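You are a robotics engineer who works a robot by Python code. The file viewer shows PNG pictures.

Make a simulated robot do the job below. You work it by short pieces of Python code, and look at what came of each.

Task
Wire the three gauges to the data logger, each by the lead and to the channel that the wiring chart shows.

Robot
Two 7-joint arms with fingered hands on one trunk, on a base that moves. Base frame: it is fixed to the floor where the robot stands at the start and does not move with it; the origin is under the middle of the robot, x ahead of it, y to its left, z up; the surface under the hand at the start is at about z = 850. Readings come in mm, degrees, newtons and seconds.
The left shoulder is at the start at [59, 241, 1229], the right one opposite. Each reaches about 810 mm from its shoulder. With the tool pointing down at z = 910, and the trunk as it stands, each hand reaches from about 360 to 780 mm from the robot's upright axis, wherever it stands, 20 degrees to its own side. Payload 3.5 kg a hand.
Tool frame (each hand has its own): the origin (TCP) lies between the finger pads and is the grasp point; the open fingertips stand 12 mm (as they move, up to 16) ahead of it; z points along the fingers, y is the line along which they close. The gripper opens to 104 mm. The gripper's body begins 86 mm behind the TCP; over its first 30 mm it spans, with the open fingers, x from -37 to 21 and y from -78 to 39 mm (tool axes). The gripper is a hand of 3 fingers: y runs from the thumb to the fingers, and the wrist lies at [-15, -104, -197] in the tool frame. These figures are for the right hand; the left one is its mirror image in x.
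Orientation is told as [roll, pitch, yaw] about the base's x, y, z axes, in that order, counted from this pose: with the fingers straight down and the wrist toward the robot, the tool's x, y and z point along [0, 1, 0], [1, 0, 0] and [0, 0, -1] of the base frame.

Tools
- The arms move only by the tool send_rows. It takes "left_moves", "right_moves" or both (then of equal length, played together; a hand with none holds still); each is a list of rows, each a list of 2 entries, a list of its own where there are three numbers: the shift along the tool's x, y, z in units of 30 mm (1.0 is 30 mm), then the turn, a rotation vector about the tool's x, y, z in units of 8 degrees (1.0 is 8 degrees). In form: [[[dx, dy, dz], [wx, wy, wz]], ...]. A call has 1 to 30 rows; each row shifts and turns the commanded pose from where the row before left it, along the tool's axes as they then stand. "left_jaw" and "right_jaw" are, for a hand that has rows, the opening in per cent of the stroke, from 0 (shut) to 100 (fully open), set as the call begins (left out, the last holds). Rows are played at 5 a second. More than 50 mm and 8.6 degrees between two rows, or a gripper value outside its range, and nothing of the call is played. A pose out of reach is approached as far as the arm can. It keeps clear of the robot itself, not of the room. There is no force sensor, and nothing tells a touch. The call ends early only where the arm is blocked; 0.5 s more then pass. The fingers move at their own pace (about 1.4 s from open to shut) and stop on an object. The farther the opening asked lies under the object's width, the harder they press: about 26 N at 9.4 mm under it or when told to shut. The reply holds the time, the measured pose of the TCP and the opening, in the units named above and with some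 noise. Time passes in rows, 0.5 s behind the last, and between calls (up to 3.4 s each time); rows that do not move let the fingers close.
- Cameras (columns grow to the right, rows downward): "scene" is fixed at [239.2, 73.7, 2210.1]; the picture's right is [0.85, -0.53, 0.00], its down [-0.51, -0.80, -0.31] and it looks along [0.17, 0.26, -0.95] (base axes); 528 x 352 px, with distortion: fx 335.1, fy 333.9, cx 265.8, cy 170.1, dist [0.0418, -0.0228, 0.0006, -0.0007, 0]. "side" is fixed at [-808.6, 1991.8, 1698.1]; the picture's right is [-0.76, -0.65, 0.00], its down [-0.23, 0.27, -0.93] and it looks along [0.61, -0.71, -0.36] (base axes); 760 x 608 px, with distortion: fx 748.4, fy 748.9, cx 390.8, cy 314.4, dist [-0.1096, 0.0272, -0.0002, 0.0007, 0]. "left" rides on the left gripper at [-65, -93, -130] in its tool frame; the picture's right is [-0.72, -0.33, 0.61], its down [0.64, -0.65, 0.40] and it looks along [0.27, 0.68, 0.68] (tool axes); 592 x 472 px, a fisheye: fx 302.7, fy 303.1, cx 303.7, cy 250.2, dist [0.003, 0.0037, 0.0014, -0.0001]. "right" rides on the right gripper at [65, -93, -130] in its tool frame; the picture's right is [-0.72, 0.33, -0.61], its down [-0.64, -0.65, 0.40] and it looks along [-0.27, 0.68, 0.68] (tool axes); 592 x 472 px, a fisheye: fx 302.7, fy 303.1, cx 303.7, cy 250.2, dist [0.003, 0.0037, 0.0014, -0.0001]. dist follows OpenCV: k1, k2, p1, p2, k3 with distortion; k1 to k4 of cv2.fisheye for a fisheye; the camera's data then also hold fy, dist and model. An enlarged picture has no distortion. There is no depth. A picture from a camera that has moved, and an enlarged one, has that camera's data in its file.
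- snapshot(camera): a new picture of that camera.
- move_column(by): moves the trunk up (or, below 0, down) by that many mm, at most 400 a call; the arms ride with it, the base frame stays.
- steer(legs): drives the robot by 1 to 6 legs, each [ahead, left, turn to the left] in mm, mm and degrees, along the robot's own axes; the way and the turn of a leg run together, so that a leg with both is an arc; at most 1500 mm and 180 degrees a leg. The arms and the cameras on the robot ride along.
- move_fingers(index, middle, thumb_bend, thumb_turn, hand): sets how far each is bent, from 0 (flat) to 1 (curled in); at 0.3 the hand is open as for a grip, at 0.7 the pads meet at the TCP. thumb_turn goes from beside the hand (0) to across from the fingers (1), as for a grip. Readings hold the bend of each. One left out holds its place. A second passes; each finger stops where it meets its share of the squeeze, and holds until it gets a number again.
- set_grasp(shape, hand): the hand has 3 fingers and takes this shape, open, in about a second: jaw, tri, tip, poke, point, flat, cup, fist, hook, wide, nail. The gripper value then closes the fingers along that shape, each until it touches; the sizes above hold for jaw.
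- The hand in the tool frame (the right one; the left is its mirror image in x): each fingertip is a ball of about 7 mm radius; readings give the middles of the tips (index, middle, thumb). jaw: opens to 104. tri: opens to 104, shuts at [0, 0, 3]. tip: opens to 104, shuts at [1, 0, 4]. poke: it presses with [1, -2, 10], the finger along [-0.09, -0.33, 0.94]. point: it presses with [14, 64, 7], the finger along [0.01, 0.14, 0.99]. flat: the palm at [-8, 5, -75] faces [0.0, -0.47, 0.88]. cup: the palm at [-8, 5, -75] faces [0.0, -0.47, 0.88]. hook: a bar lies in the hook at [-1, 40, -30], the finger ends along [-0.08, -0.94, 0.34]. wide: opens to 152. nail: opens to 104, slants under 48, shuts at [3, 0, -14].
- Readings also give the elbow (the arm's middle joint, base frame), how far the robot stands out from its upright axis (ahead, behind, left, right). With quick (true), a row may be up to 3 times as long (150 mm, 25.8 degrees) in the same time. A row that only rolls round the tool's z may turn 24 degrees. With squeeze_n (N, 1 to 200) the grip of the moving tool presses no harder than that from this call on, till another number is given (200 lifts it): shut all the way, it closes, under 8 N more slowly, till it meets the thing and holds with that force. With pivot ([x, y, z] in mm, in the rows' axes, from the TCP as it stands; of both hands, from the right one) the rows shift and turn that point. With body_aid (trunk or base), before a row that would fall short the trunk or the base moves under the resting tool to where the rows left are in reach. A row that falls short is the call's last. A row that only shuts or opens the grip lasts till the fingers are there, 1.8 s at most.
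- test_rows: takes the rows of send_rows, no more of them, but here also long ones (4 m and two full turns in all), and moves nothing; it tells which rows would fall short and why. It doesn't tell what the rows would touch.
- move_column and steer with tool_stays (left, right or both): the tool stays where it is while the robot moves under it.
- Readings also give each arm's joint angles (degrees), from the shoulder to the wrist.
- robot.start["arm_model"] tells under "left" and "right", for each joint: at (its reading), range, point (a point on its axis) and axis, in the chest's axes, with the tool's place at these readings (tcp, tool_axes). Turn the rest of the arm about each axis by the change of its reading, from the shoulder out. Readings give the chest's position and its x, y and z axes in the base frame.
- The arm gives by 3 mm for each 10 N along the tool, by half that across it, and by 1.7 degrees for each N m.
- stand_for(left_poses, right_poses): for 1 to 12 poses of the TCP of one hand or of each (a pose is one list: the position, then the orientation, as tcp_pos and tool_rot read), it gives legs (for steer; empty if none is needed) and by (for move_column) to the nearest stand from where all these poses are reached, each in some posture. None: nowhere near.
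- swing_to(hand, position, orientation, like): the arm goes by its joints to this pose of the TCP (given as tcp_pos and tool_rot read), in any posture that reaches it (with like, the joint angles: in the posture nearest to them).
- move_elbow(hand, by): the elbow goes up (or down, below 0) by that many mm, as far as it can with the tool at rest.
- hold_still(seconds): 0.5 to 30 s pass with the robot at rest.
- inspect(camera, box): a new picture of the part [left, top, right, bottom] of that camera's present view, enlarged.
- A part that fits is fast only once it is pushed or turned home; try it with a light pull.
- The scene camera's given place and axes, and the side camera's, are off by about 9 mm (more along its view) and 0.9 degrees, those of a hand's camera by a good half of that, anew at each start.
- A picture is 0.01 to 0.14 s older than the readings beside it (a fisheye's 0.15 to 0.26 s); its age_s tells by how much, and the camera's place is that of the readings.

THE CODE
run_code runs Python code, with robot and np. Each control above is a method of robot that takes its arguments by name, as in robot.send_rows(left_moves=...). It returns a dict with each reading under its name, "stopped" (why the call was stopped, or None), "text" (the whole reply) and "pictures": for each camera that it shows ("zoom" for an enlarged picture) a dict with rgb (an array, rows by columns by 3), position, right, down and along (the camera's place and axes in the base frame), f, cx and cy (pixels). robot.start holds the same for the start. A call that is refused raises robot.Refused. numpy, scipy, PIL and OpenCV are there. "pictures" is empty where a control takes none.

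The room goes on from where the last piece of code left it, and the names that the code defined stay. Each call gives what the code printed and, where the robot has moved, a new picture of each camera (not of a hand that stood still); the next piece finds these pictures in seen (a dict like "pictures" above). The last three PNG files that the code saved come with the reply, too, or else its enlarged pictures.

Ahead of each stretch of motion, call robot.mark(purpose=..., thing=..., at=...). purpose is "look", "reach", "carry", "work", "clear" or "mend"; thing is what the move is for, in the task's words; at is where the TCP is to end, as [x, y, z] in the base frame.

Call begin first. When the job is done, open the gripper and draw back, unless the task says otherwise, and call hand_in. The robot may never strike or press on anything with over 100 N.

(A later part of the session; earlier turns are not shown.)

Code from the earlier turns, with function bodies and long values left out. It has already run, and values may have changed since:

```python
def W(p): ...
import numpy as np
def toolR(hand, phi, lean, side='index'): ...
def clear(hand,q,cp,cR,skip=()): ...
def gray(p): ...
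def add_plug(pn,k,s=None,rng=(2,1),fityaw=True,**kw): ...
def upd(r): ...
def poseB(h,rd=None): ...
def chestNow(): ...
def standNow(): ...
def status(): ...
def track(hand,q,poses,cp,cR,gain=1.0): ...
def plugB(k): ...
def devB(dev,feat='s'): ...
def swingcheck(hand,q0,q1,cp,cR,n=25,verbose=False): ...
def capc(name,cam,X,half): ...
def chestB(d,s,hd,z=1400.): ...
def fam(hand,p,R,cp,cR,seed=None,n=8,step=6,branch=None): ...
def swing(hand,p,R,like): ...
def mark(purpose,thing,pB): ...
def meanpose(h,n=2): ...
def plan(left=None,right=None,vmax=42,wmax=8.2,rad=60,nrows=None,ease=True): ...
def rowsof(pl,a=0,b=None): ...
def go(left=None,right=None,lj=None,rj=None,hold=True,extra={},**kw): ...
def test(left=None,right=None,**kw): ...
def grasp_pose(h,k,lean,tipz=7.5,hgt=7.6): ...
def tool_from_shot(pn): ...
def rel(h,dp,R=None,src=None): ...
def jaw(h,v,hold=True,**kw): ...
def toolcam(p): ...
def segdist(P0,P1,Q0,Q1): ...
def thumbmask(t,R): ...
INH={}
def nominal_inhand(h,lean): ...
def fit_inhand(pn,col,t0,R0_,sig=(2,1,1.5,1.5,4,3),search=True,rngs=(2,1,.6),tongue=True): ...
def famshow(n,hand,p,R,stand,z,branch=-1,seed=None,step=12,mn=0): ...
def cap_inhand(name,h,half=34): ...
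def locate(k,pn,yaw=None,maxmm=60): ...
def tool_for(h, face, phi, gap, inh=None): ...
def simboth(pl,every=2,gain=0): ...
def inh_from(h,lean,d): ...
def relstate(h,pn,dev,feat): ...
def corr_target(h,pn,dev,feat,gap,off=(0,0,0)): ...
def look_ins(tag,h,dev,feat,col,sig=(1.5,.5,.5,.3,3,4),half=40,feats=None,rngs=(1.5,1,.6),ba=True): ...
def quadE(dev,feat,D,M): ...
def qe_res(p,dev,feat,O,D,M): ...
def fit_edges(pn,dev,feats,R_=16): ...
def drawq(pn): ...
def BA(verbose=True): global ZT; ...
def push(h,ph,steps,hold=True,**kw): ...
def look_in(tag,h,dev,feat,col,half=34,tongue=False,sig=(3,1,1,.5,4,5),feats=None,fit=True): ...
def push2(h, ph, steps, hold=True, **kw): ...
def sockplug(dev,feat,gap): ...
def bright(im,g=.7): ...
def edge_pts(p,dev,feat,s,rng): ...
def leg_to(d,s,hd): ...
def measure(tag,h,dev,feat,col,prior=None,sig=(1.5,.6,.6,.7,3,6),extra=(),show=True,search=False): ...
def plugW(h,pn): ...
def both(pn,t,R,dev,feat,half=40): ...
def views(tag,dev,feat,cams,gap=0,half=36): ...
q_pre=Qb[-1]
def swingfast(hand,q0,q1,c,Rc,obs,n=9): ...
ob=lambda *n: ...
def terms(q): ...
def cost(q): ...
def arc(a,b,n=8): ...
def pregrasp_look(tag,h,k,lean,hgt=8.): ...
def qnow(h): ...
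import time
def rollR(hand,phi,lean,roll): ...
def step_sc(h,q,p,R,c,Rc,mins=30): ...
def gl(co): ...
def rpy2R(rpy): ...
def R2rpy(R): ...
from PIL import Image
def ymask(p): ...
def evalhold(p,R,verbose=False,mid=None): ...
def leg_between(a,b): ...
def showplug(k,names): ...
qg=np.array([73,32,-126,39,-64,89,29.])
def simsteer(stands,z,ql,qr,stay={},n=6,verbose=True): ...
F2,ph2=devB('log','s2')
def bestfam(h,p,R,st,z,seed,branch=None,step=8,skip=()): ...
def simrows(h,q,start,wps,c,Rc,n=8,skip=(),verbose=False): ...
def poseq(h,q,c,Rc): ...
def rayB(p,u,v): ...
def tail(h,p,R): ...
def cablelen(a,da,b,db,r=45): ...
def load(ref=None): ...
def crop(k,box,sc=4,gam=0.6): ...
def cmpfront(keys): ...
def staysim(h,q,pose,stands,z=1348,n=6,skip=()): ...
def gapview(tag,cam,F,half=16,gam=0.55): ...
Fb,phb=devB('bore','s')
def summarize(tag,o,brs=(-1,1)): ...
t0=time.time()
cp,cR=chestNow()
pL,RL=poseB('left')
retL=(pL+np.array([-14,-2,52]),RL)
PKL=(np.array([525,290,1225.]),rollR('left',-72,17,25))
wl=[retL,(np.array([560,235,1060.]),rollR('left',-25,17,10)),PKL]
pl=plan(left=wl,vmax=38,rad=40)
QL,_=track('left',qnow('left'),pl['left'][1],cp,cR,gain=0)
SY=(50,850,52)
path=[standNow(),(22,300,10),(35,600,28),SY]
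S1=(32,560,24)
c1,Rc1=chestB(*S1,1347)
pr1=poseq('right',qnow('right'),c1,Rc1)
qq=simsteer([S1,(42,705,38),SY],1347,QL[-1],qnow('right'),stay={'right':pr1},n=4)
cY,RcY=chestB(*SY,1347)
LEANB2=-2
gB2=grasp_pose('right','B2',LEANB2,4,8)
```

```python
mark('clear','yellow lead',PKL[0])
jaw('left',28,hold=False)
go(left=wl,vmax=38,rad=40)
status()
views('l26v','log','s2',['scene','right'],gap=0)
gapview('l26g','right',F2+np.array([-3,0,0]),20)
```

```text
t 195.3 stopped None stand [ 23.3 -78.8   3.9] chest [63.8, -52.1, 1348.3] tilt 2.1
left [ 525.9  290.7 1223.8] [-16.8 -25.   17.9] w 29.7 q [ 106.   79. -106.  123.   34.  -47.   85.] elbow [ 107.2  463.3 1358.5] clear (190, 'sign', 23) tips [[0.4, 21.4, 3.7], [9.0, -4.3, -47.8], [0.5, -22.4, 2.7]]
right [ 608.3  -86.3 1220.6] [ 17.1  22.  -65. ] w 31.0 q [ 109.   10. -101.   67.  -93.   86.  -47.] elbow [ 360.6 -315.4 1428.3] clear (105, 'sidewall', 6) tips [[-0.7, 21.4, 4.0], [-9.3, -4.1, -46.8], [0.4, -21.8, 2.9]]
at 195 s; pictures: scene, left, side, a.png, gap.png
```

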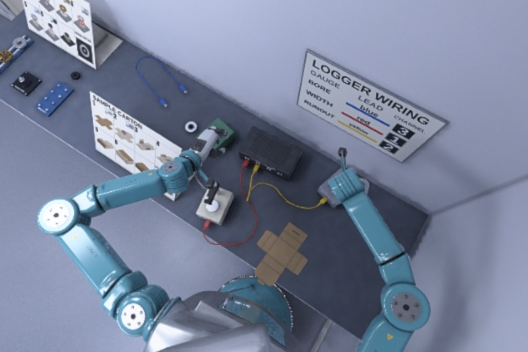

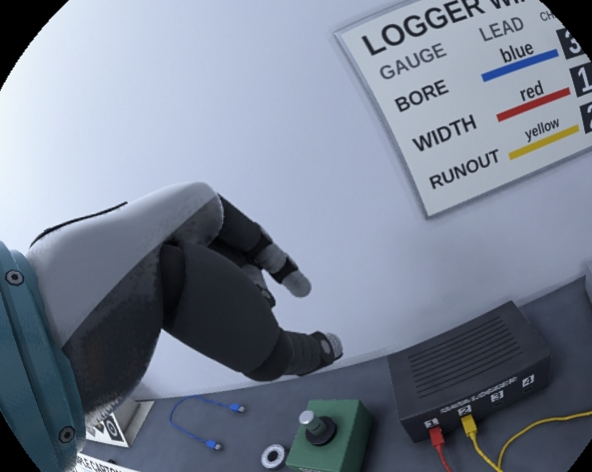

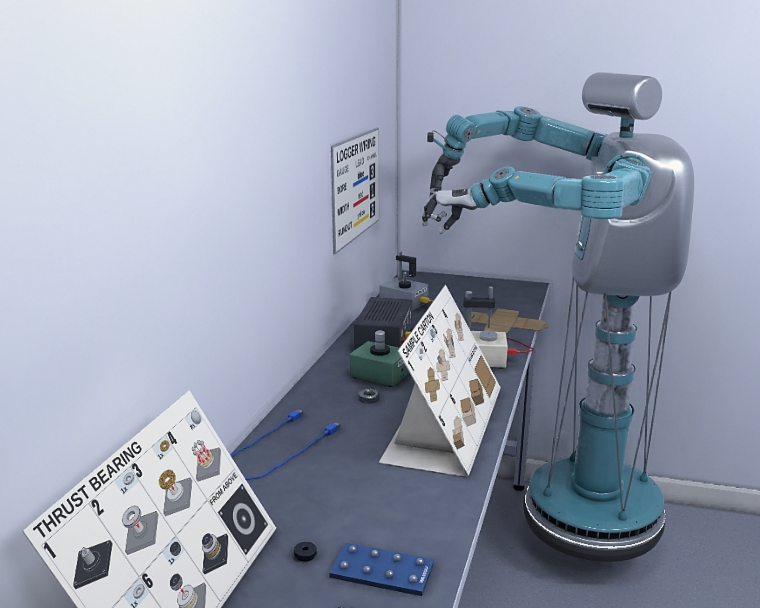

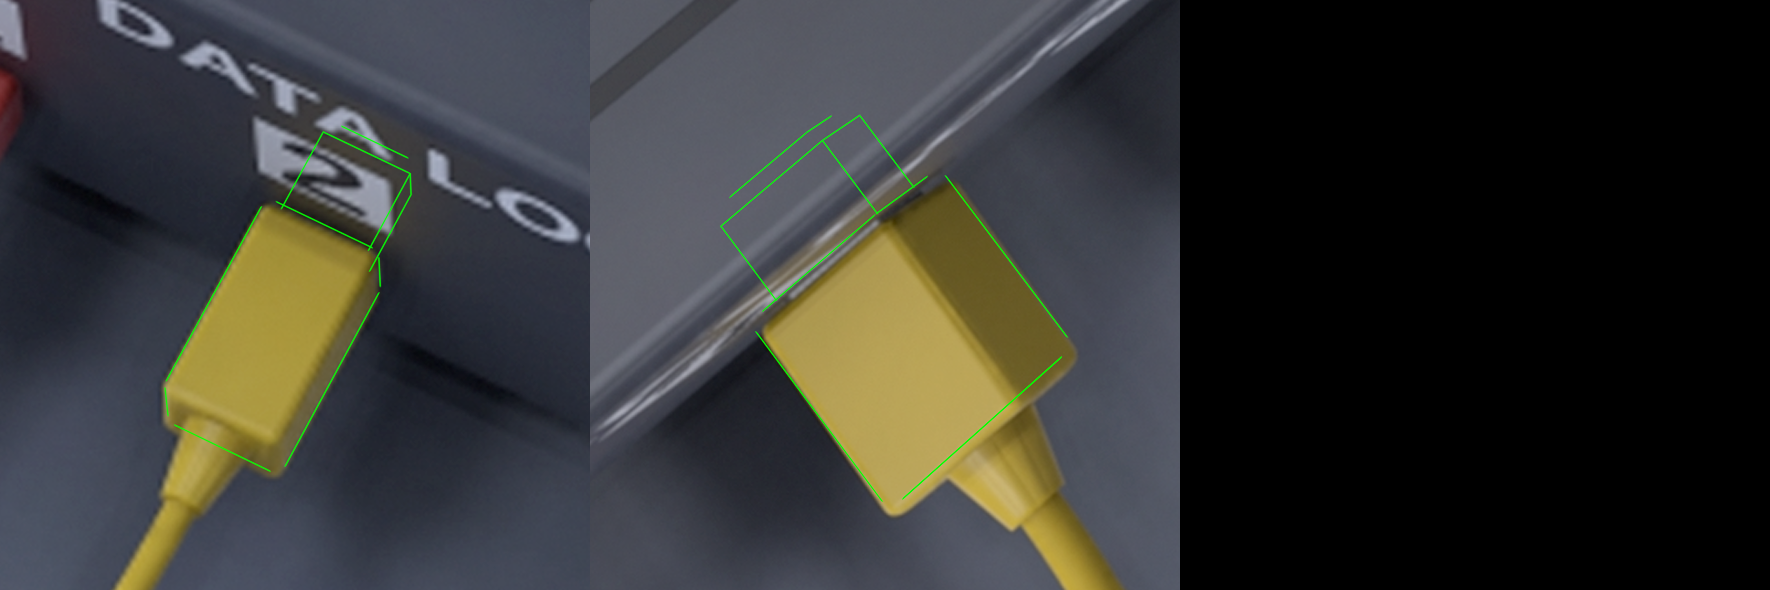

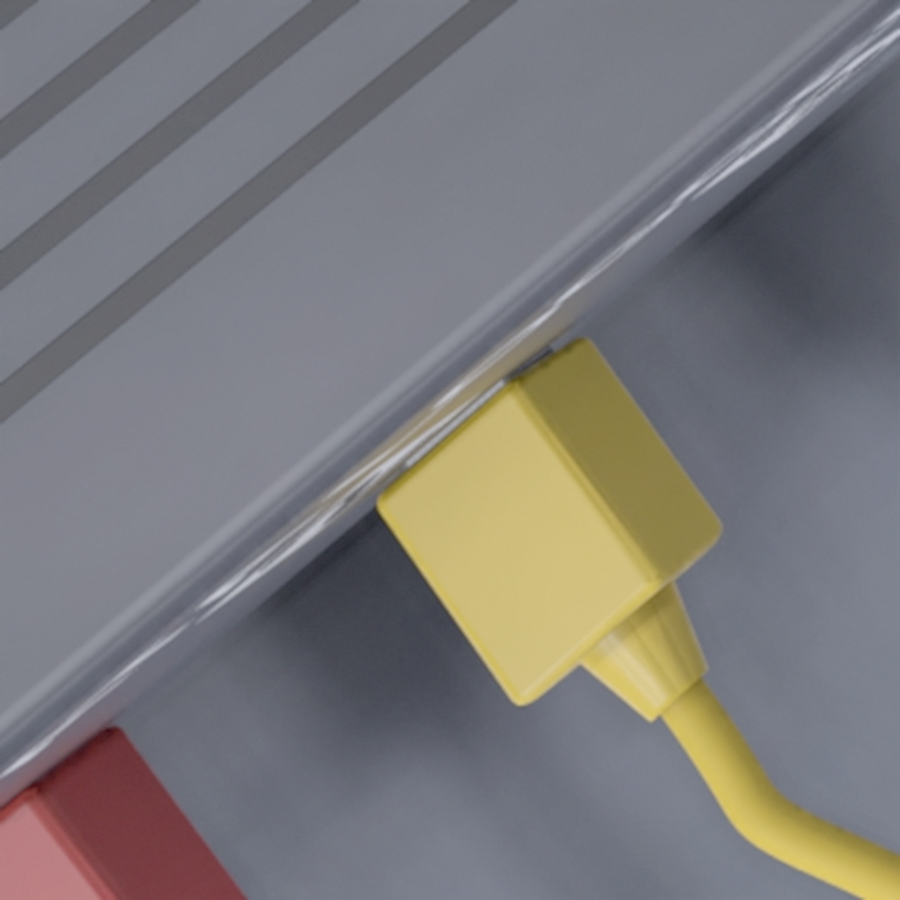

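```python
S1=(34,615,29)
c1,Rc1=chestB(*S1,1348); pr1=poseq('right',qnow('right'),c1,Rc1); print(pr1[0])
qq=simsteer([S1,(42,735,40.5),SY],1348,qnow('left'),qnow('right'),stay={'right':pr1},n=3)
mark('reach','blue lead',gB2[0])
m1=(22,300,11)
r=robot.steer(legs=[leg_between(standNow(),m1),leg_between(m1,S1)]); upd(r); print(r['text'][-60:]); status()
```

```text
[ 569.8  856.9 1214. ]
[ 34. 615.  29.] | l  q[106, 79, -106, 123, 34, -47, 85] tcp[333, 1162, 1218] (325, 'sign') | r  q[109, 10, -101, 67, -93, 86, -47] tcp[570, 857, 1214] (176, 'sign') aa 298
[ 41. 675.  35.] | l  q[106, 79, -106, 123, 34, -47, 85] tcp[284, 1249, 1218] (394, 'sign') | r  q[112, 31, -103, 92, -94, 88, -37] tcp[570, 857, 1214] (176, 'sign') aa 376
[ 42. 735.  40.] | l  q[106, 79, -106, 123, 34, -47, 85] tcp[226, 1331, 1218] (421, 'bench') | r  q[117, 51, -105, 111, -95, 91, -34] tcp[570, 857, 1214] (176, 'sign') aa 385
[ 49. 792.  46.] | l  q[106, 79, -106, 123, 34, -47, 85] tcp[172, 1403, 1218] (433, 'bench') | r  q[122, 71, -107, 126, -96, 97, -34] tcp[570, 857, 1214] (176, 'sign') aa 385
[ 50. 850.  52.] | l  q[106, 79, -106, 123, 34, -47, 85] tcp[112, 1470, 1218] (453, 'bench') | r  q[128, 94, -105, 137, -98, 107, -41] tcp[570, 857, 1214] (165, 'sign') aa 385
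.0418], [-0.8043, 0.5943, -0.0006], [0.0243, 0.034, 0.9991]]
t 199.8 stopped None stand [ 41.5 626.9  28.3] chest [-223.9, 592.9, 1350.0] tilt 1.4
left [ 343.5 1166.9 1223.2] [-16.8 -25.1  42.6] w 29.7 q [ 106.   79. -106.  123.   34.  -47.   85.] elbow [-106.8 1149.5 1360. ] clear (326, 'sign', 24) tips [[0.4, 21.4, 3.7], [9.0, -4.3, -47.8], [0.5, -22.4, 2.7]]
right [ 575.7  859.2 1219.3] [ 17.   21.9 -40.3] w 31.0 q [ 109.   10. -101.   67.  -93.   86.  -47.] elbow [ 452.4  548.  1425.9] clear (184, 'sign', 23) tips [[-0.7, 21.4, 4.0], [-9.3, -4.1, -46.8], [0.4, -21.8, 2.9]]
at 200 s; pictures: scene, right, left, side
```

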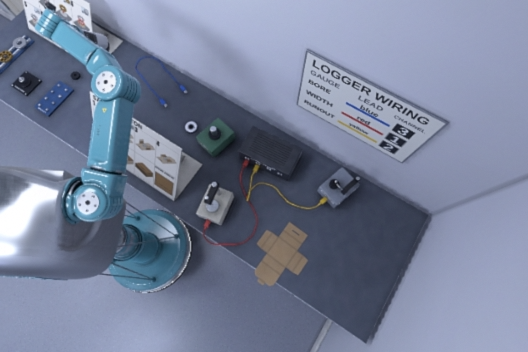

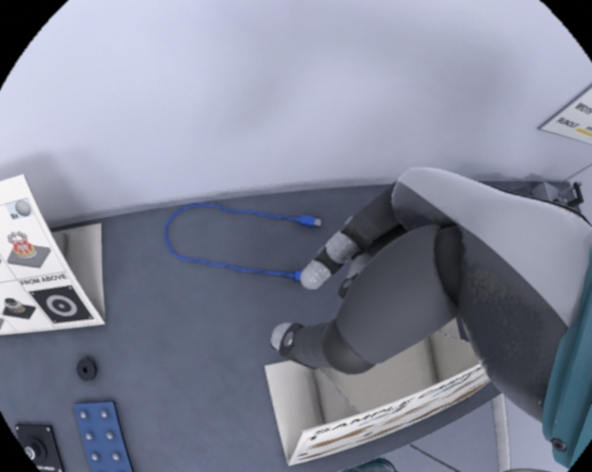

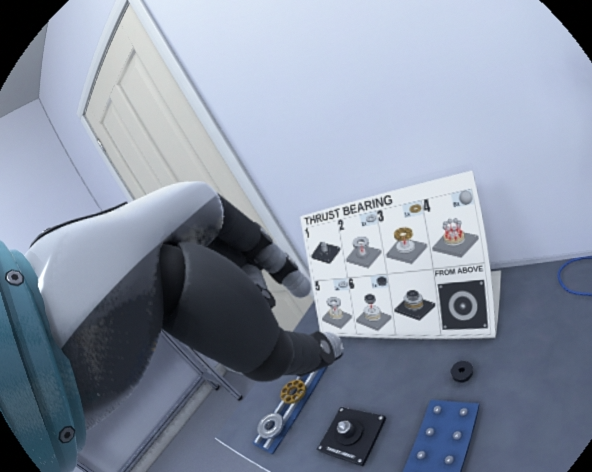

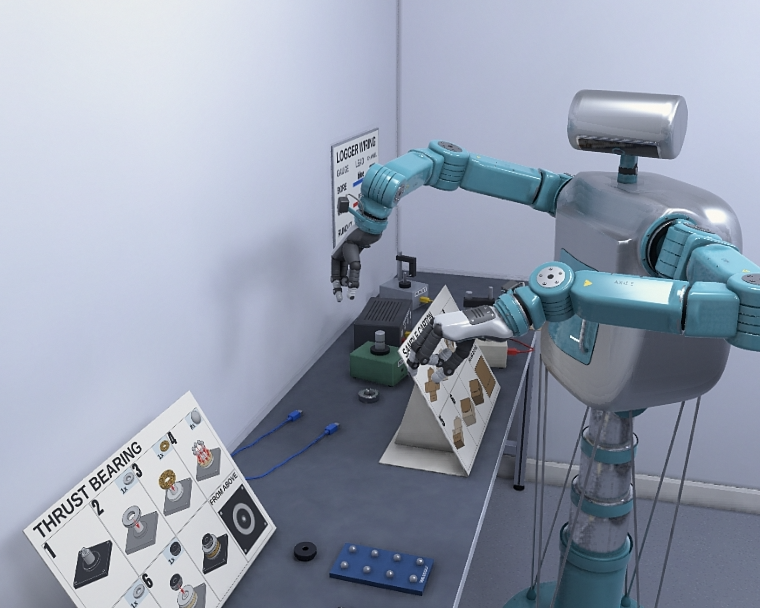

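```python
for k in ('B2','B1'):
    X=W(plugB(k)[0])
    capc(k+'_sc','scene',X,45); capc(k+'_si','side',X,40)
    print(k,add_plug(k+'_sc',k),add_plug(k+'_si',k))
BA(False); print(plugB('B2'),plugB('B1'))
m2=(43,740,40.5)
r=robot.steer(legs=[leg_between(standNow(),m2),leg_between(m2,SY)],tool_stays='right'); upd(r); print(r['text'][-60:]); status()
cp,cR=chestNow()
gB2=grasp_pose('right','B2',LEANB2,4,8)
pre=gB2[0]+np.array([-35,10,140])
cands=[np.array(q) for q in fam('right',pre,gB2[1],cp,cR,seed=q_pre,step=6,branch=1)]
qp=min(cands,key=lambda q:abs(q[2]+112))
print(np.round(qp),swingcheck('right',qnow('right'),qp,cp,cR))
for t in np.linspace(0,1,7):
    q=qnow('right')*(1-t)+qp*t; print(np.round(poseq('right',q,cp,cR)[0]),clear('right',q,cp,cR))
Qd,*_=simrows('right',qp,(pre,gB2[1]),[(gB2[0]+np.array([0,0,24]),gB2[1]),gB2],cp,cR,verbose=True,skip=('bench',))
```

```text
B2 [-1.7 -2.9  0.3] [ 0.6 -0.1  0.1]
B1 [-3.2 -2.2  0.3] [ 0.8 -0.2  0.1]
(array([648.2, 746.1, 857.3]), np.float64(-108.29150210519249)) (array([752.7, 711.4, 857.3]), np.float64(-108.28562121594763))
0418], [-0.9748, 0.2233, -0.0002], [0.0091, 0.0408, 0.9991]]
t 205.4 stopped None stand [ 50.5 845.4  51.7] chest [-312.8, 799.2, 1348.0] tilt 0.5
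left [ 112.7 1464.5 1222.3] [-16.7 -25.   66. ] w 29.7 q [ 106.   79. -106.  123.   34.  -47.   85.] elbow [-295.3 1265.5 1360.7] clear (456, 'bench', 23) tips [[0.4, 21.4, 3.7], [9.0, -4.3, -47.8], [0.5, -22.4, 2.7]]
right [ 577.3  855.5 1220.9] [ 17.2  21.8 -40.2] w 31.0 q [ 123.   92. -100.  135.  -99.  106.  -41.] elbow [ 508.   550.1 1351.5] clear (172, 'sign', 6) tips [[-0.7, 21.4, 4.0], [-9.3, -4.1, -46.8], [0.4, -21.8, 2.9]]
[  88.   83. -114.   79.  -50.   80.   52.] {'cl': (61, 'wall', 19), 'self': 210, 'tip': 124, 'dev': 29, 'sink': 0, 'len': 246}
[ 577.  855. 1220.] (172, 'sign', 6)
[ 583.  857. 1183.] (155, 'sign', 23)
[ 591.  853. 1145.] (130, 'sign', 23)
[ 598.  842. 1107.] (103, 'wall', 24)
[ 605.  823. 1070.] (94, 'wall', 24)
[ 612.  799. 1034.] (82, 'wall', 19)
[ 618.  770. 1002.] (61, 'wall', 19)
right True [59, 57, -115, 34, -28, 79, 24] mar 30 (26, 'wall', 19) self 234
at 205 s; pictures: scene, right, left, side, 580_zoom.png, 582_zoom.png, 584_zoom.png
```

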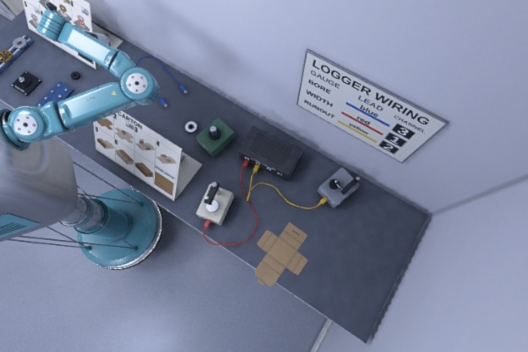

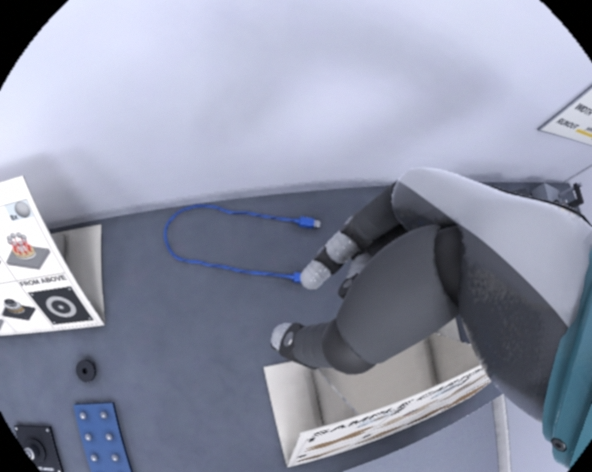

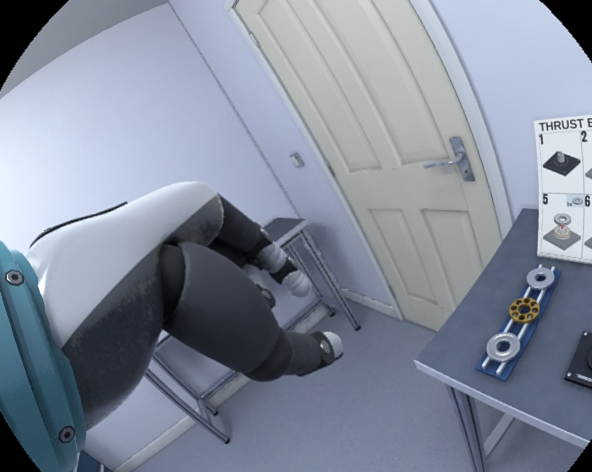

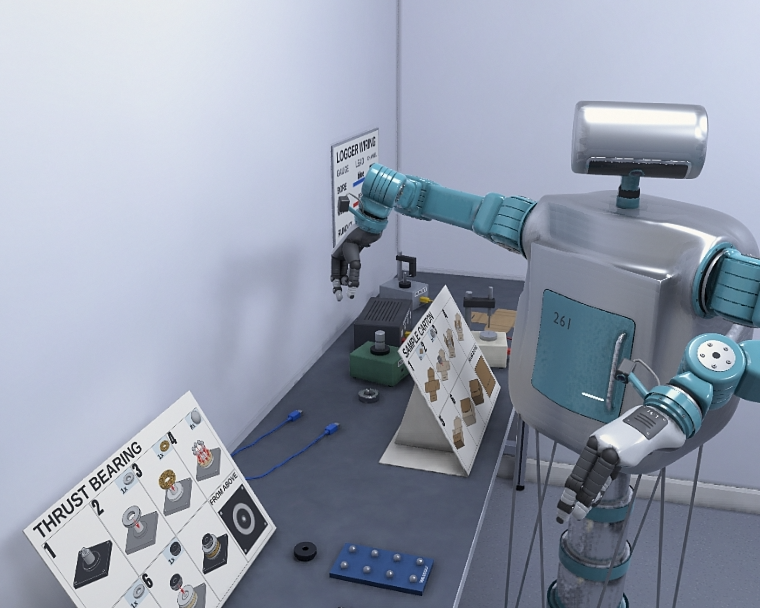

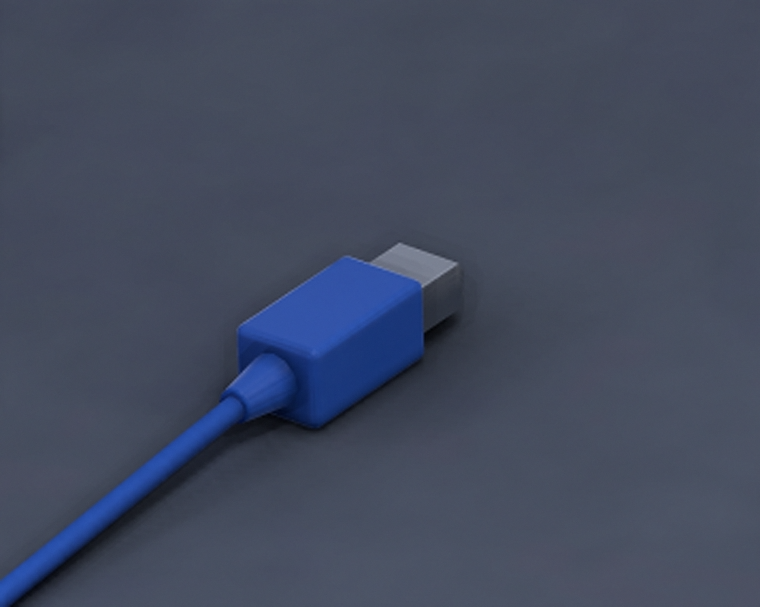

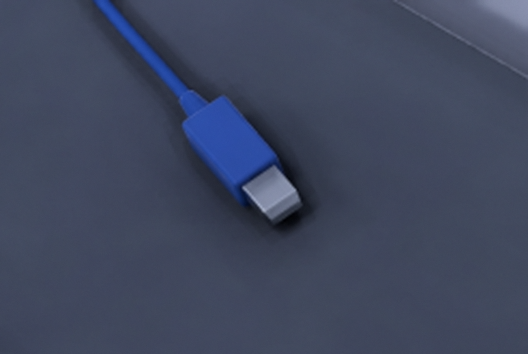

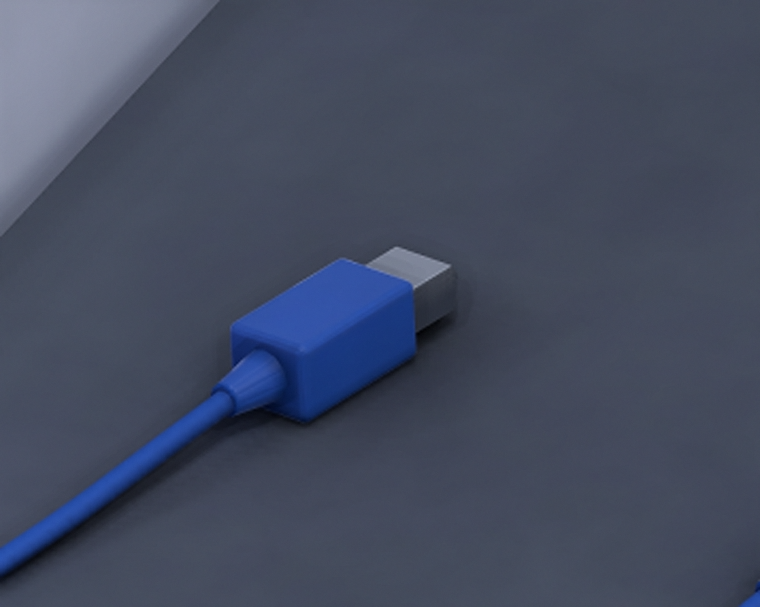

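```python
PINCH=17.5
gB2=grasp_pose('right','B2',LEANB2,4,8)
mark('reach','blue lead',gB2[0])
swing('right',pre,gB2[1],qp)
status()
hov=gB2[0]+np.array([0,0,24])
wr=[(gB2[0]+np.array([-8,2,65]),gB2[1]),(hov,gB2[1])]
simboth(plan(right=wr,vmax=25),every=2)
p=capc('wallchk','side',W(np.array([770,770,1150.])),200)
```

```text
t 207.7 stopped None stand [ 50.6 845.5  51.7] chest [-312.6, 798.9, 1348.0] tilt 0.5
left [ 112.8 1464.3 1222.5] [-16.7 -25.   66. ] w 29.7 q [ 106.   79. -106.  123.   34.  -47.   85.] elbow [-295.3 1265.5 1360.7] clear (456, 'bench', 23) tips [[0.4, 21.4, 3.7], [9.0, -4.3, -47.8], [0.5, -22.4, 2.7]]
right [ 617.7  770.6 1001.2] [ -2.1  -0.2 161.4] w 31.0 q [  88.   84. -115.   79.  -50.   80.   52.] elbow [ 531.6  587.4 1329.7] clear (62, 'wall', 19) tips [[-0.7, 21.4, 4.0], [-9.3, -4.1, -46.8], [0.4, -21.8, 2.9]]
right True
   right 0 [  86.   82. -116.   77.  -49.   79.   50.] (57, 'wall', 19) self 278 elbow [ 533.  593. 1328.]
   right 2 [  80.   75. -118.   66.  -42.   76.   41.] (42, 'wall', 19) self 270 elbow [ 544.  624. 1311.]
   right 4 [  71.   67. -118.   52.  -35.   76.   32.] (30, 'wall', 19) self 256 elbow [ 549.  658. 1282.]
   right 6 [  65.   62. -117.   43.  -31.   77.   28.] (26, 'wall', 19) self 246 elbow [ 547.  677. 1261.]
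armarm [385, 385, 385, 385, 385, 385, 385]
every row is in reach
right fingertips at the last pose, as now bent (base frame): [[244.0, 966.0, 884.0], [269.0, 976.0, 935.0], [288.0, 971.0, 885.0]]
at 208 s; pictures: scene, right, side, 590_zoom.png
```

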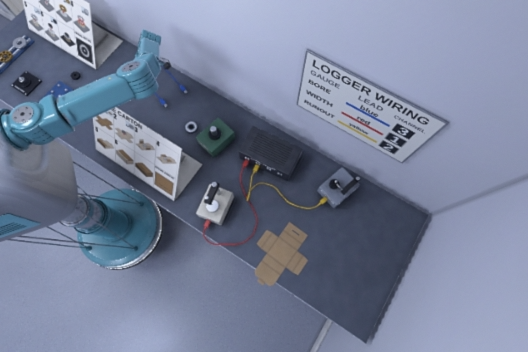

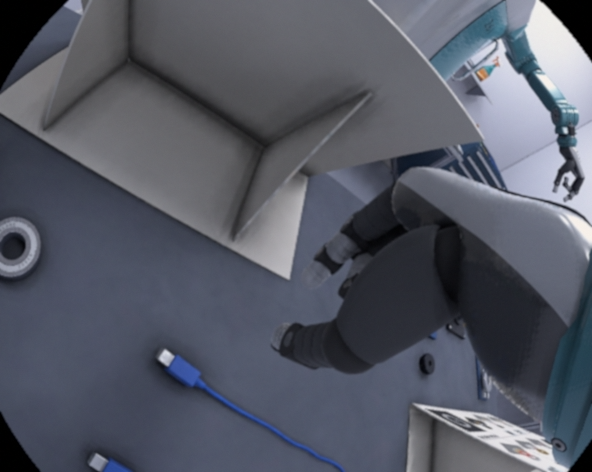

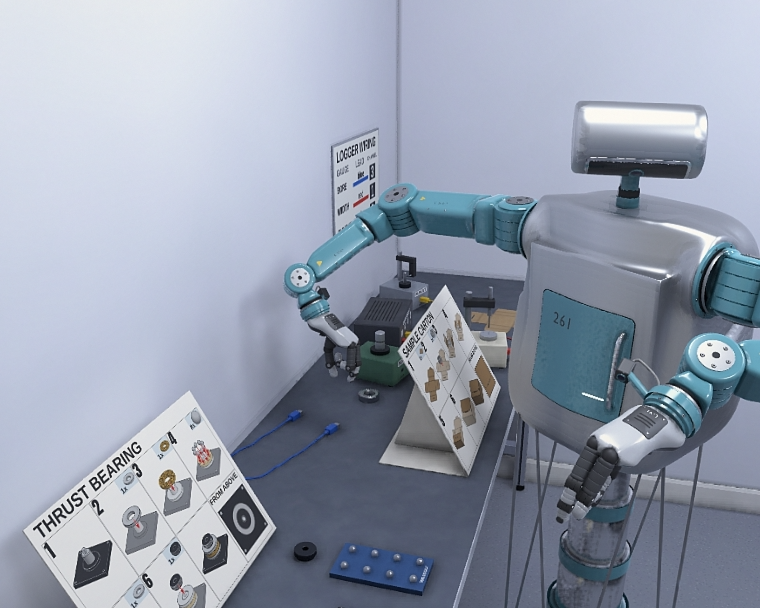

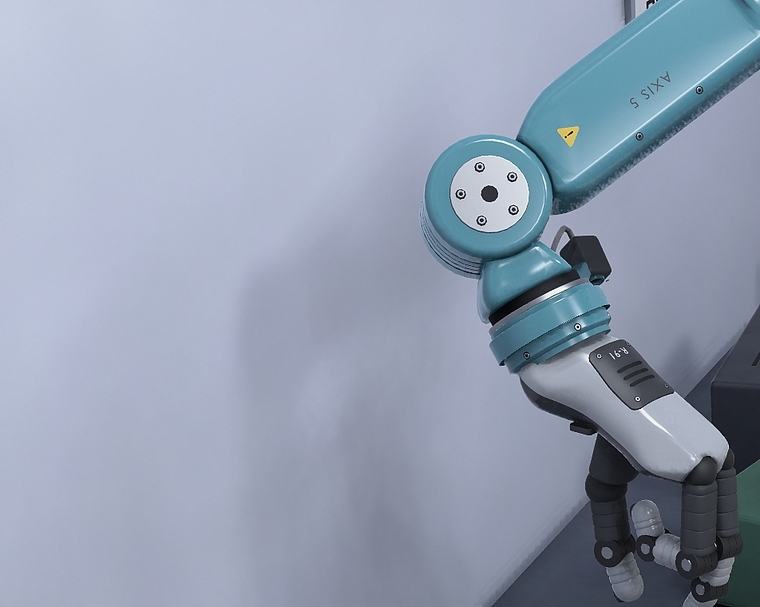

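```python
go(right=wr,rj=28,vmax=25)
status()
tg=pregrasp_look('b2r','right','B2',LEANB2)
print(tg[0],plugB('B2'),load())
```

```text
t 209.9 stopped None stand [ 50.6 845.5  51.7] chest [-312.6, 799.0, 1348.0] tilt 0.5
left [ 112.8 1464.3 1222.4] [-16.7 -25.   66. ] w 29.7 q [ 106.   79. -106.  123.   34.  -47.   85.] elbow [-295.3 1265.5 1360.7] clear (456, 'bench', 23) tips [[0.4, 21.4, 3.7], [9.0, -4.3, -47.8], [0.5, -22.4, 2.7]]
right [653.6 763.  888.9] [ -1.8   0.1 162.1] w 31.0 q [  65.   62. -115.   44.  -33.   78.   29.] elbow [ 547.8  672.4 1259.3] clear (26, 'wall', 19) tips [[-0.7, 21.4, 4.0], [-9.3, -4.1, -46.8], [0.4, -21.8, 2.9]]
[  4.4 -11.   -0.4]
to go [ -0.6  -0.3 -25. ] turn [ 0.2  0.  -0.5]
[652.9 762.7 863.8] (array([647.9, 746.2, 857.4]), np.float64(-108.33566565512068)) [-41.7   0. ]
at 210 s; pictures: scene, right, side, a.png
```

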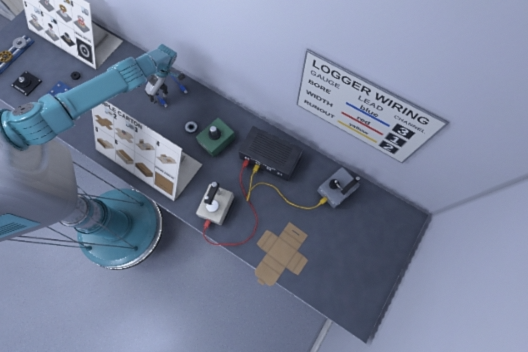

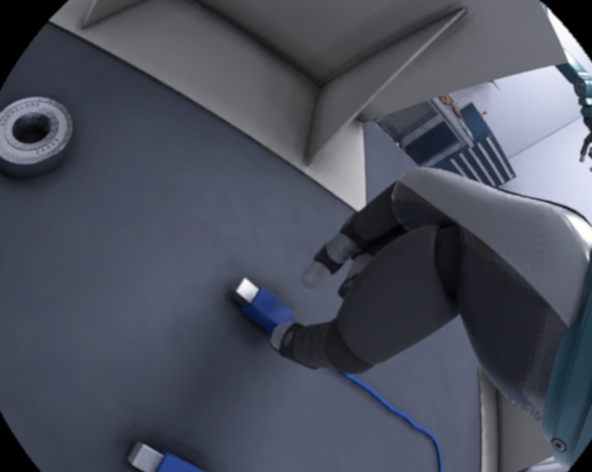

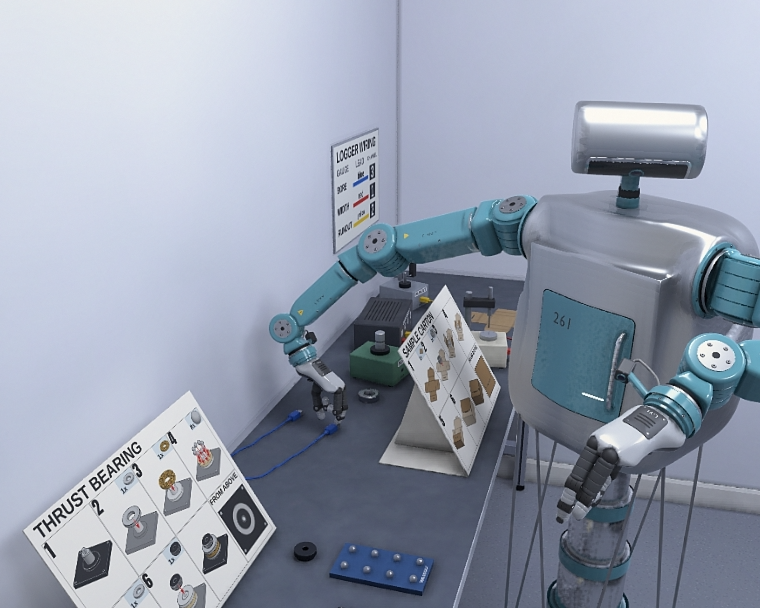

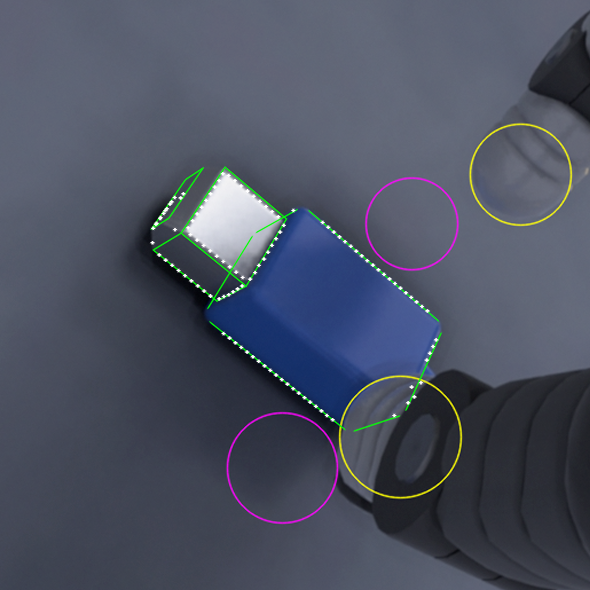

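```python
go(right=[tg],vmax=9,hold=False)
print(load())
jaw('right',0)
INH['right']=nominal_inhand('right',LEANB2)
_=cap_inhand('b2a','right')
rr=fit_inhand('b2a','blue',*INH['right']); INH['right']=(rr[0],rr[1])
Image.fromarray(rr[2]).save('fit.png')
status(); print(load())
```

```text
[-41.7   0. ]
b2a delta(plug axes) xyz [-1.29  0.89 -2.13] roll,pitch(down+),yaw [ 3.89  2.06 -0.44] n 87 med 0.77 t [16.31 -0.39  5.86]
t 213.6 stopped None stand [ 50.6 845.5  51.7] chest [-312.6, 799.0, 1348.0] tilt 0.5
left [ 112.8 1464.3 1222.4] [-16.7 -25.   66. ] w 29.7 q [ 106.   79. -106.  123.   34.  -47.   85.] elbow [-295.3 1265.5 1360.7] clear (456, 'bench', 23) tips [[0.4, 21.4, 3.7], [9.0, -4.3, -47.8], [0.5, -22.4, 2.7]]
right [652.8 761.8 863.7] [ -1.8   0.1 161.7] w 11.4 q [  59.   57. -113.   34.  -30.   79.   25.] elbow [ 539.5  690.8 1235.4] clear (27, 'wall', 19) tips [[1.0, 11.5, 3.0], [-9.5, -3.8, -56.1], [-0.3, -13.8, 2.3]]
[-41.7   0. ]
at 214 s; pictures: scene, right, side, fit.png
```

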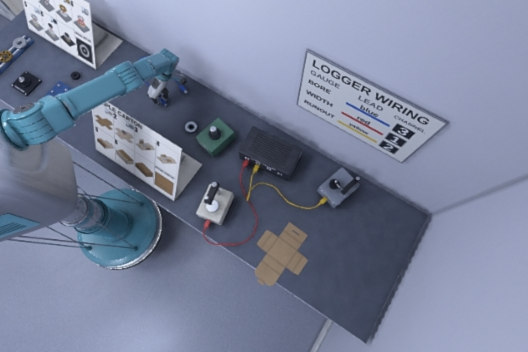

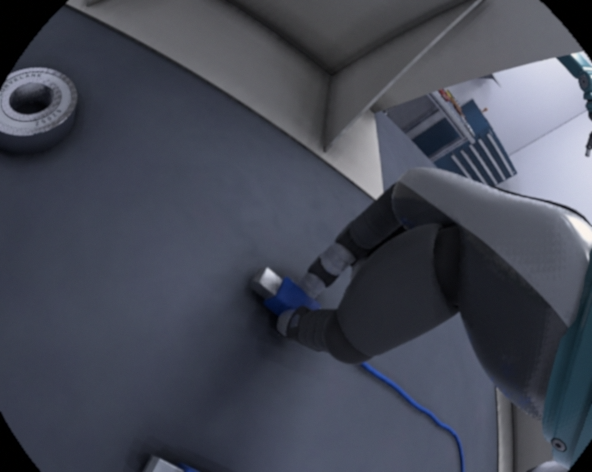

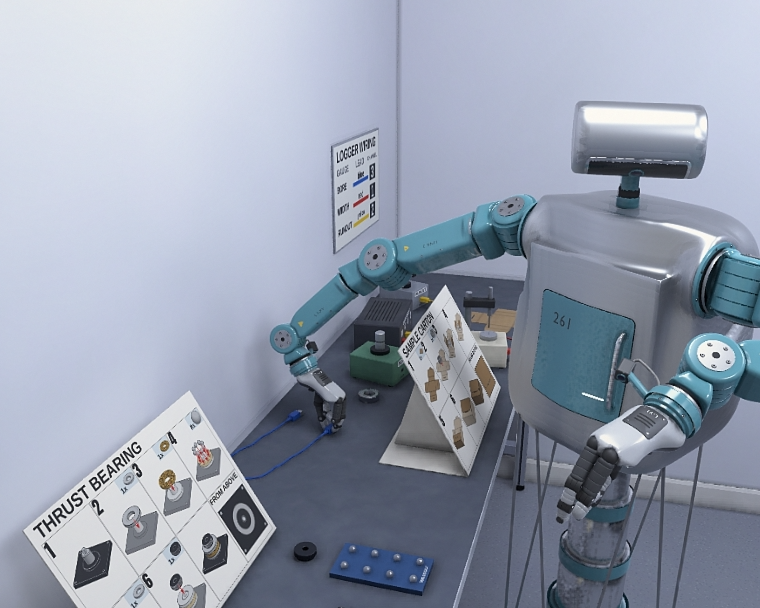

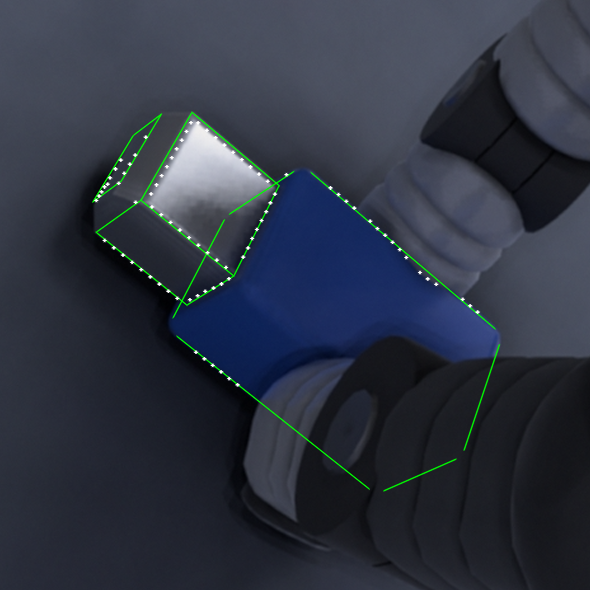

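```python
cp,cR=chestNow(); pR,RR=poseB('right')
Fb,phb=devB('bore','s')
INH['right']=inh_from('right',LEANB2,[-1.2,0.6,-1.6,1.5,1.0,-0.4])
pI,RI=tool_for('right',Fb,phb,0); pA,RA=tool_for('right',Fb,phb,21)
print(pI,pA,R2rpy(RA))
wr=[(pR+np.array([-4,-10,35]),RR),(np.array([605,660,935.]),toolR('right',-80,-2)),(np.array([548,530,955.]),toolR('right',-32,-2)),(pA+np.array([0,1,55]),RA),(pA,RA)]
pl=plan(right=wr,vmax=26,rad=25)
simboth(pl,every=1)
Q,_=track('right',qnow('right'),pl['right'][1],cp,cR,gain=0)
print([clear('right',q,cp,cR,skip=('bench','bore','signfoot'))[:3] for q in Q[-8:]])
simrows('right',Q[-1],(pA,RA),[(pI,RI),tool_for('right',Fb,phb,-10)],cp,cR,verbose=True,skip=('bench','bore','signfoot'))
```

```text
[548.  464.9 887.9] [527.5 469.6 887.9] [  -1.    -1.5 -102.6]
right True
   right 0 [  62.   61. -114.   41.  -32.   78.   27.] (28, 'wall', 19) self 243 elbow [ 544.  678. 1251.]
   right 1 [  67.   67. -115.   50.  -36.   76.   29.] (32, 'wall', 19) self 256 elbow [ 546.  655. 1274.]
   right 2 [  70.   71. -117.   56.  -41.   77.   27.] (40, 'wall', 19) self 264 elbow [ 545.  637. 1288.]
   right 3 [  72.   75. -118.   62.  -46.   78.   25.] (49, 'wall', 19) self 270 elbow [ 541.  620. 1299.]
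   right 4 [  74.   79. -118.   68.  -52.   79.   22.] (59, 'wall', 19) self 275 elbow [ 535.  602. 1308.]
   right 5 [  76.   83. -119.   73.  -58.   80.   20.] (71, 'wall', 19) self 279 elbow [ 528.  585. 1316.]
   right 6 [  77.   86. -119.   78.  -64.   81.   16.] (85, 'wall', 19) self 282 elbow [ 520.  569. 1322.]
   right 7 [  78.   90. -119.   83.  -71.   82.   12.] (92, 'signfoot', 23) self 284 elbow [ 511.  554. 1327.]
   right 8 [  78.   93. -119.   88.  -77.   83.    9.] (87, 'signfoot', 23) self 285 elbow [ 501.  539. 1332.]
   right 9 [  78.   97. -119.   93.  -84.   83.    5.] (82, 'signsup', 23) self 284 elbow [ 488.  524. 1337.]
   right 10 [  77.  101. -119.   98.  -91.   83.    0.] (73, 'signsup', 23) self 283 elbow [ 475.  509. 1343.]
   right 11 [  75.  105. -119.  103.  -97.   82.   -4.] (64, 'signsup', 23) self 281 elbow [ 460.  495. 1350.]
   right 12 [  73.  108. -120.  106. -104.   80.   -8.] (55, 'signsup', 23) self 278 elbow [ 447.  485. 1357.]
   right 13 [  71.  111. -121.  109. -111.   76.  -12.] (44, 'sign', 20) self 275 elbow [ 438.  478. 1363.]
   right 14 [  69.  111. -125.  109. -118.   71.  -13.] (31, 'sign', 19) self 274 elbow [ 435.  476. 1366.]
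   right 15 [  69.  107. -130.  106. -119.   66.  -11.] (23, 'sign', 17) self 279 elbow [ 450.  487. 1356.]
   right 16 [  70.  103. -134.  103. -118.   62.   -9.] (22, 'sign', 17) self 281 elbow [ 463.  498. 1347.]
   right 17 [  70.  101. -136.  102. -117.   61.   -8.] (20, 'sign', 16) self 282 elbow [ 469.  504. 1343.]
armarm [385, 385, 385, 385, 385, 385, 385, 385, 385, 385, 385, 385, 385, 385, 385, 385, 385, 385]
every row is in reach
right fingertips at the last pose, as now bent (base frame): [[280.0, 640.0, 882.0], [267.0, 653.0, 942.0], [273.0, 664.0, 883.0]]
[(73, 'signsup', 23), (64, 'signsup', 23), (55, 'signsup', 23), (44, 'sign', 20), (31, 'sign', 19), (23, 'sign', 17), (22, 'sign', 17), (20, 'sign', 16)]
right True [71, 99, -135, 95, -113, 60, -14] mar 11 (22, 'sign', 16) self 282
at 214 s; pictures: scene, side
```

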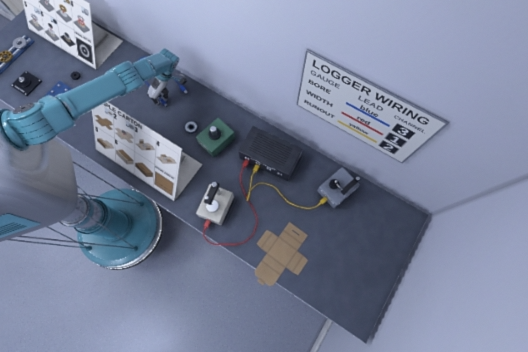

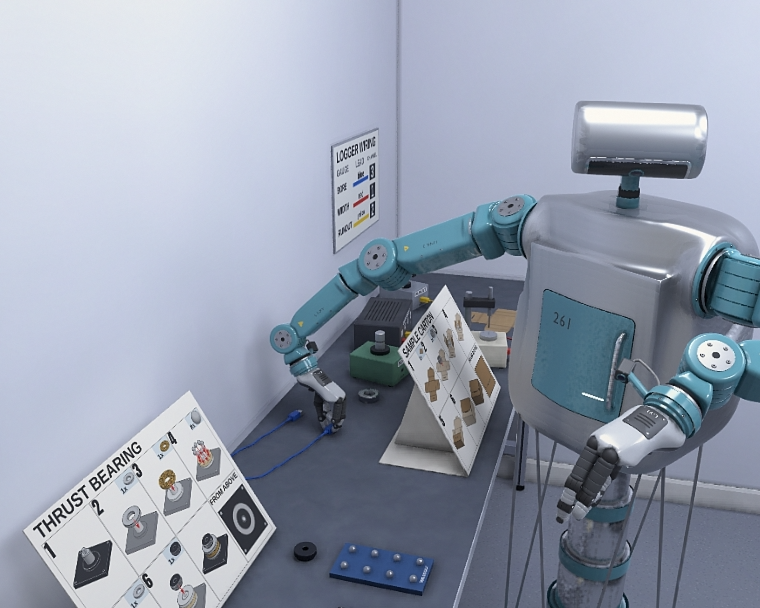

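```python
mark('carry','blue lead to BORE',pA)
wr1=wr[:3]+[(pA+np.array([3,2,52]),RA)]
go(right=wr1,vmax=26,rad=25)
status(); print(load())
p=capc('signchk','side',W(np.array([510,540,1080.])),200)
p=capc('b1chk','scene',W(np.array([650,680,860.])),260)
```

```text
t 217.8 stopped None stand [ 50.6 845.5  51.7] chest [-312.1, 800.1, 1347.9] tilt 0.5
left [ 112.8 1464.3 1222.4] [-16.7 -25.   66. ] w 29.7 q [ 107.   79. -106.  123.   34.  -47.   85.] elbow [-293.8 1270.1 1357.7] clear (457, 'bench', 23) tips [[0.4, 21.4, 3.7], [9.0, -4.3, -47.8], [0.5, -22.4, 2.7]]
right [531.7 472.6 936.8] [  -1.1   -1.2 -102.7] w 11.2 q [  63.  110. -121.  109. -117.   68.  -13.] elbow [ 444.2  483.  1373.5] clear (31, 'sign', 19) tips [[1.0, 11.5, 3.0], [-8.0, -3.5, -59.2], [0.0, -13.8, 1.9]]
[-42.3   0. ]
at 218 s; pictures: scene, right, side, 608_zoom.png, 610_zoom.png
```

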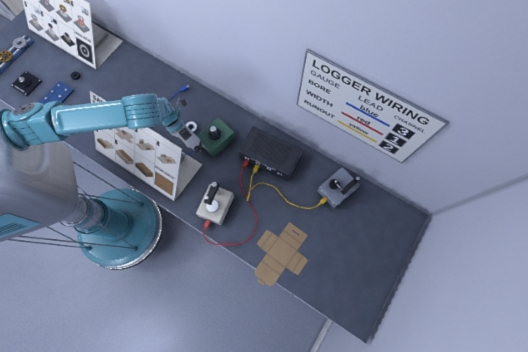

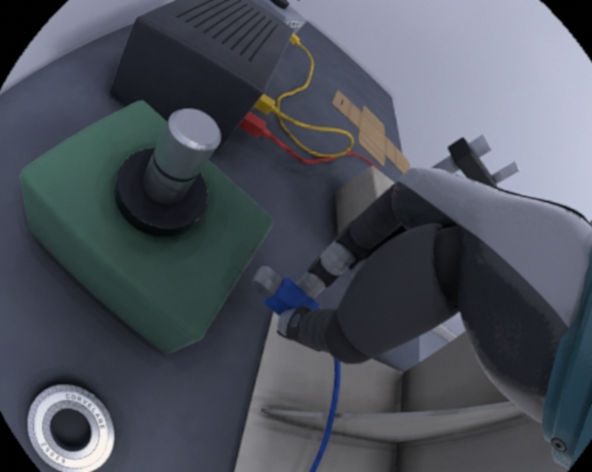

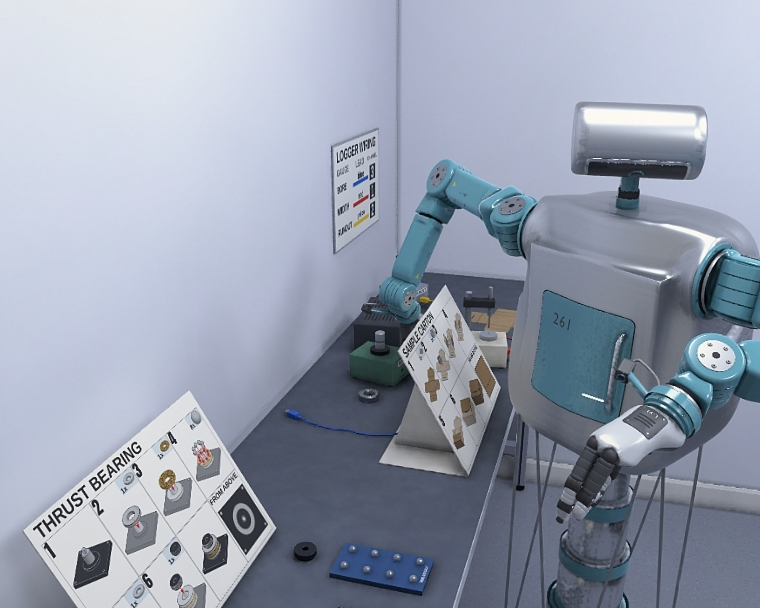

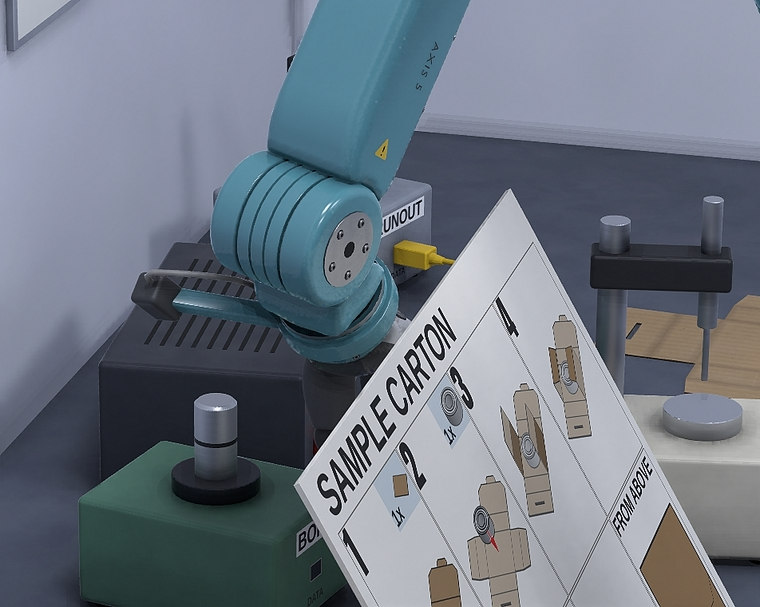

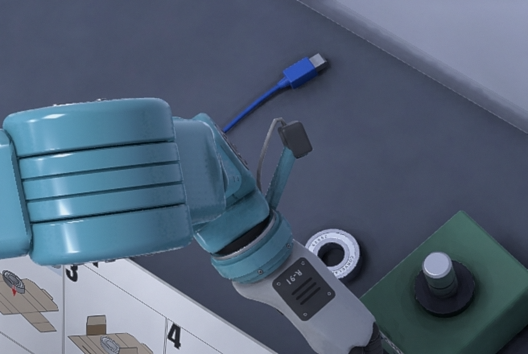

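```python
_=cap_inhand('b2b','right')
rr=fit_inhand('b2b','blue',*INH['right'],sig=(2,1,1.5,1.5,4,6),search=True); rr=fit_inhand('b2b','blue',rr[0],rr[1],search=False)
INH['right']=(rr[0],rr[1]); Image.fromarray(rr[2]).save('fit.png')
pI,RI=tool_for('right',Fb,phb,0); pA,RA=tool_for('right',Fb,phb,21)
print(pA,R2rpy(RA))
simboth(plan(right=[(pA,RA)],vmax=16))
```

```text
b2b delta(plug axes) xyz [0.45 0.54 0.13] roll,pitch(down+),yaw [ 0.24 -1.01  0.33] n 74 med 0.35 t [16.83 -0.63  5.18]
b2b delta(plug axes) xyz [0.05 0.09 0.12] roll,pitch(down+),yaw [ 0.04 -0.1   0.06] n 74 med 0.35 t [16.88 -0.72  5.06]
[527.  469.2 888. ] [  -2.1   -1.8 -102.9]
right True
   right 0 [  63.  109. -122.  108. -117.   67.  -12.] (30, 'sign', 19) self 277 elbow [ 447.  486. 1370.]
   right 2 [  63.  103. -128.  103. -116.   62.  -10.] (26, 'sign', 17) self 282 elbow [ 467.  501. 1354.]
   right 4 [  62.  100. -130.  101. -115.   59.   -8.] (24, 'signfoot', 23) self 283 elbow [ 477.  511. 1345.]
armarm [385, 385, 385, 385, 385]
every row is in reach
right fingertips at the last pose, as now bent (base frame): [[279.0, 637.0, 886.0], [269.0, 651.0, 947.0], [272.0, 661.0, 886.0]]
at 219 s; pictures: scene, side, fit.png
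```

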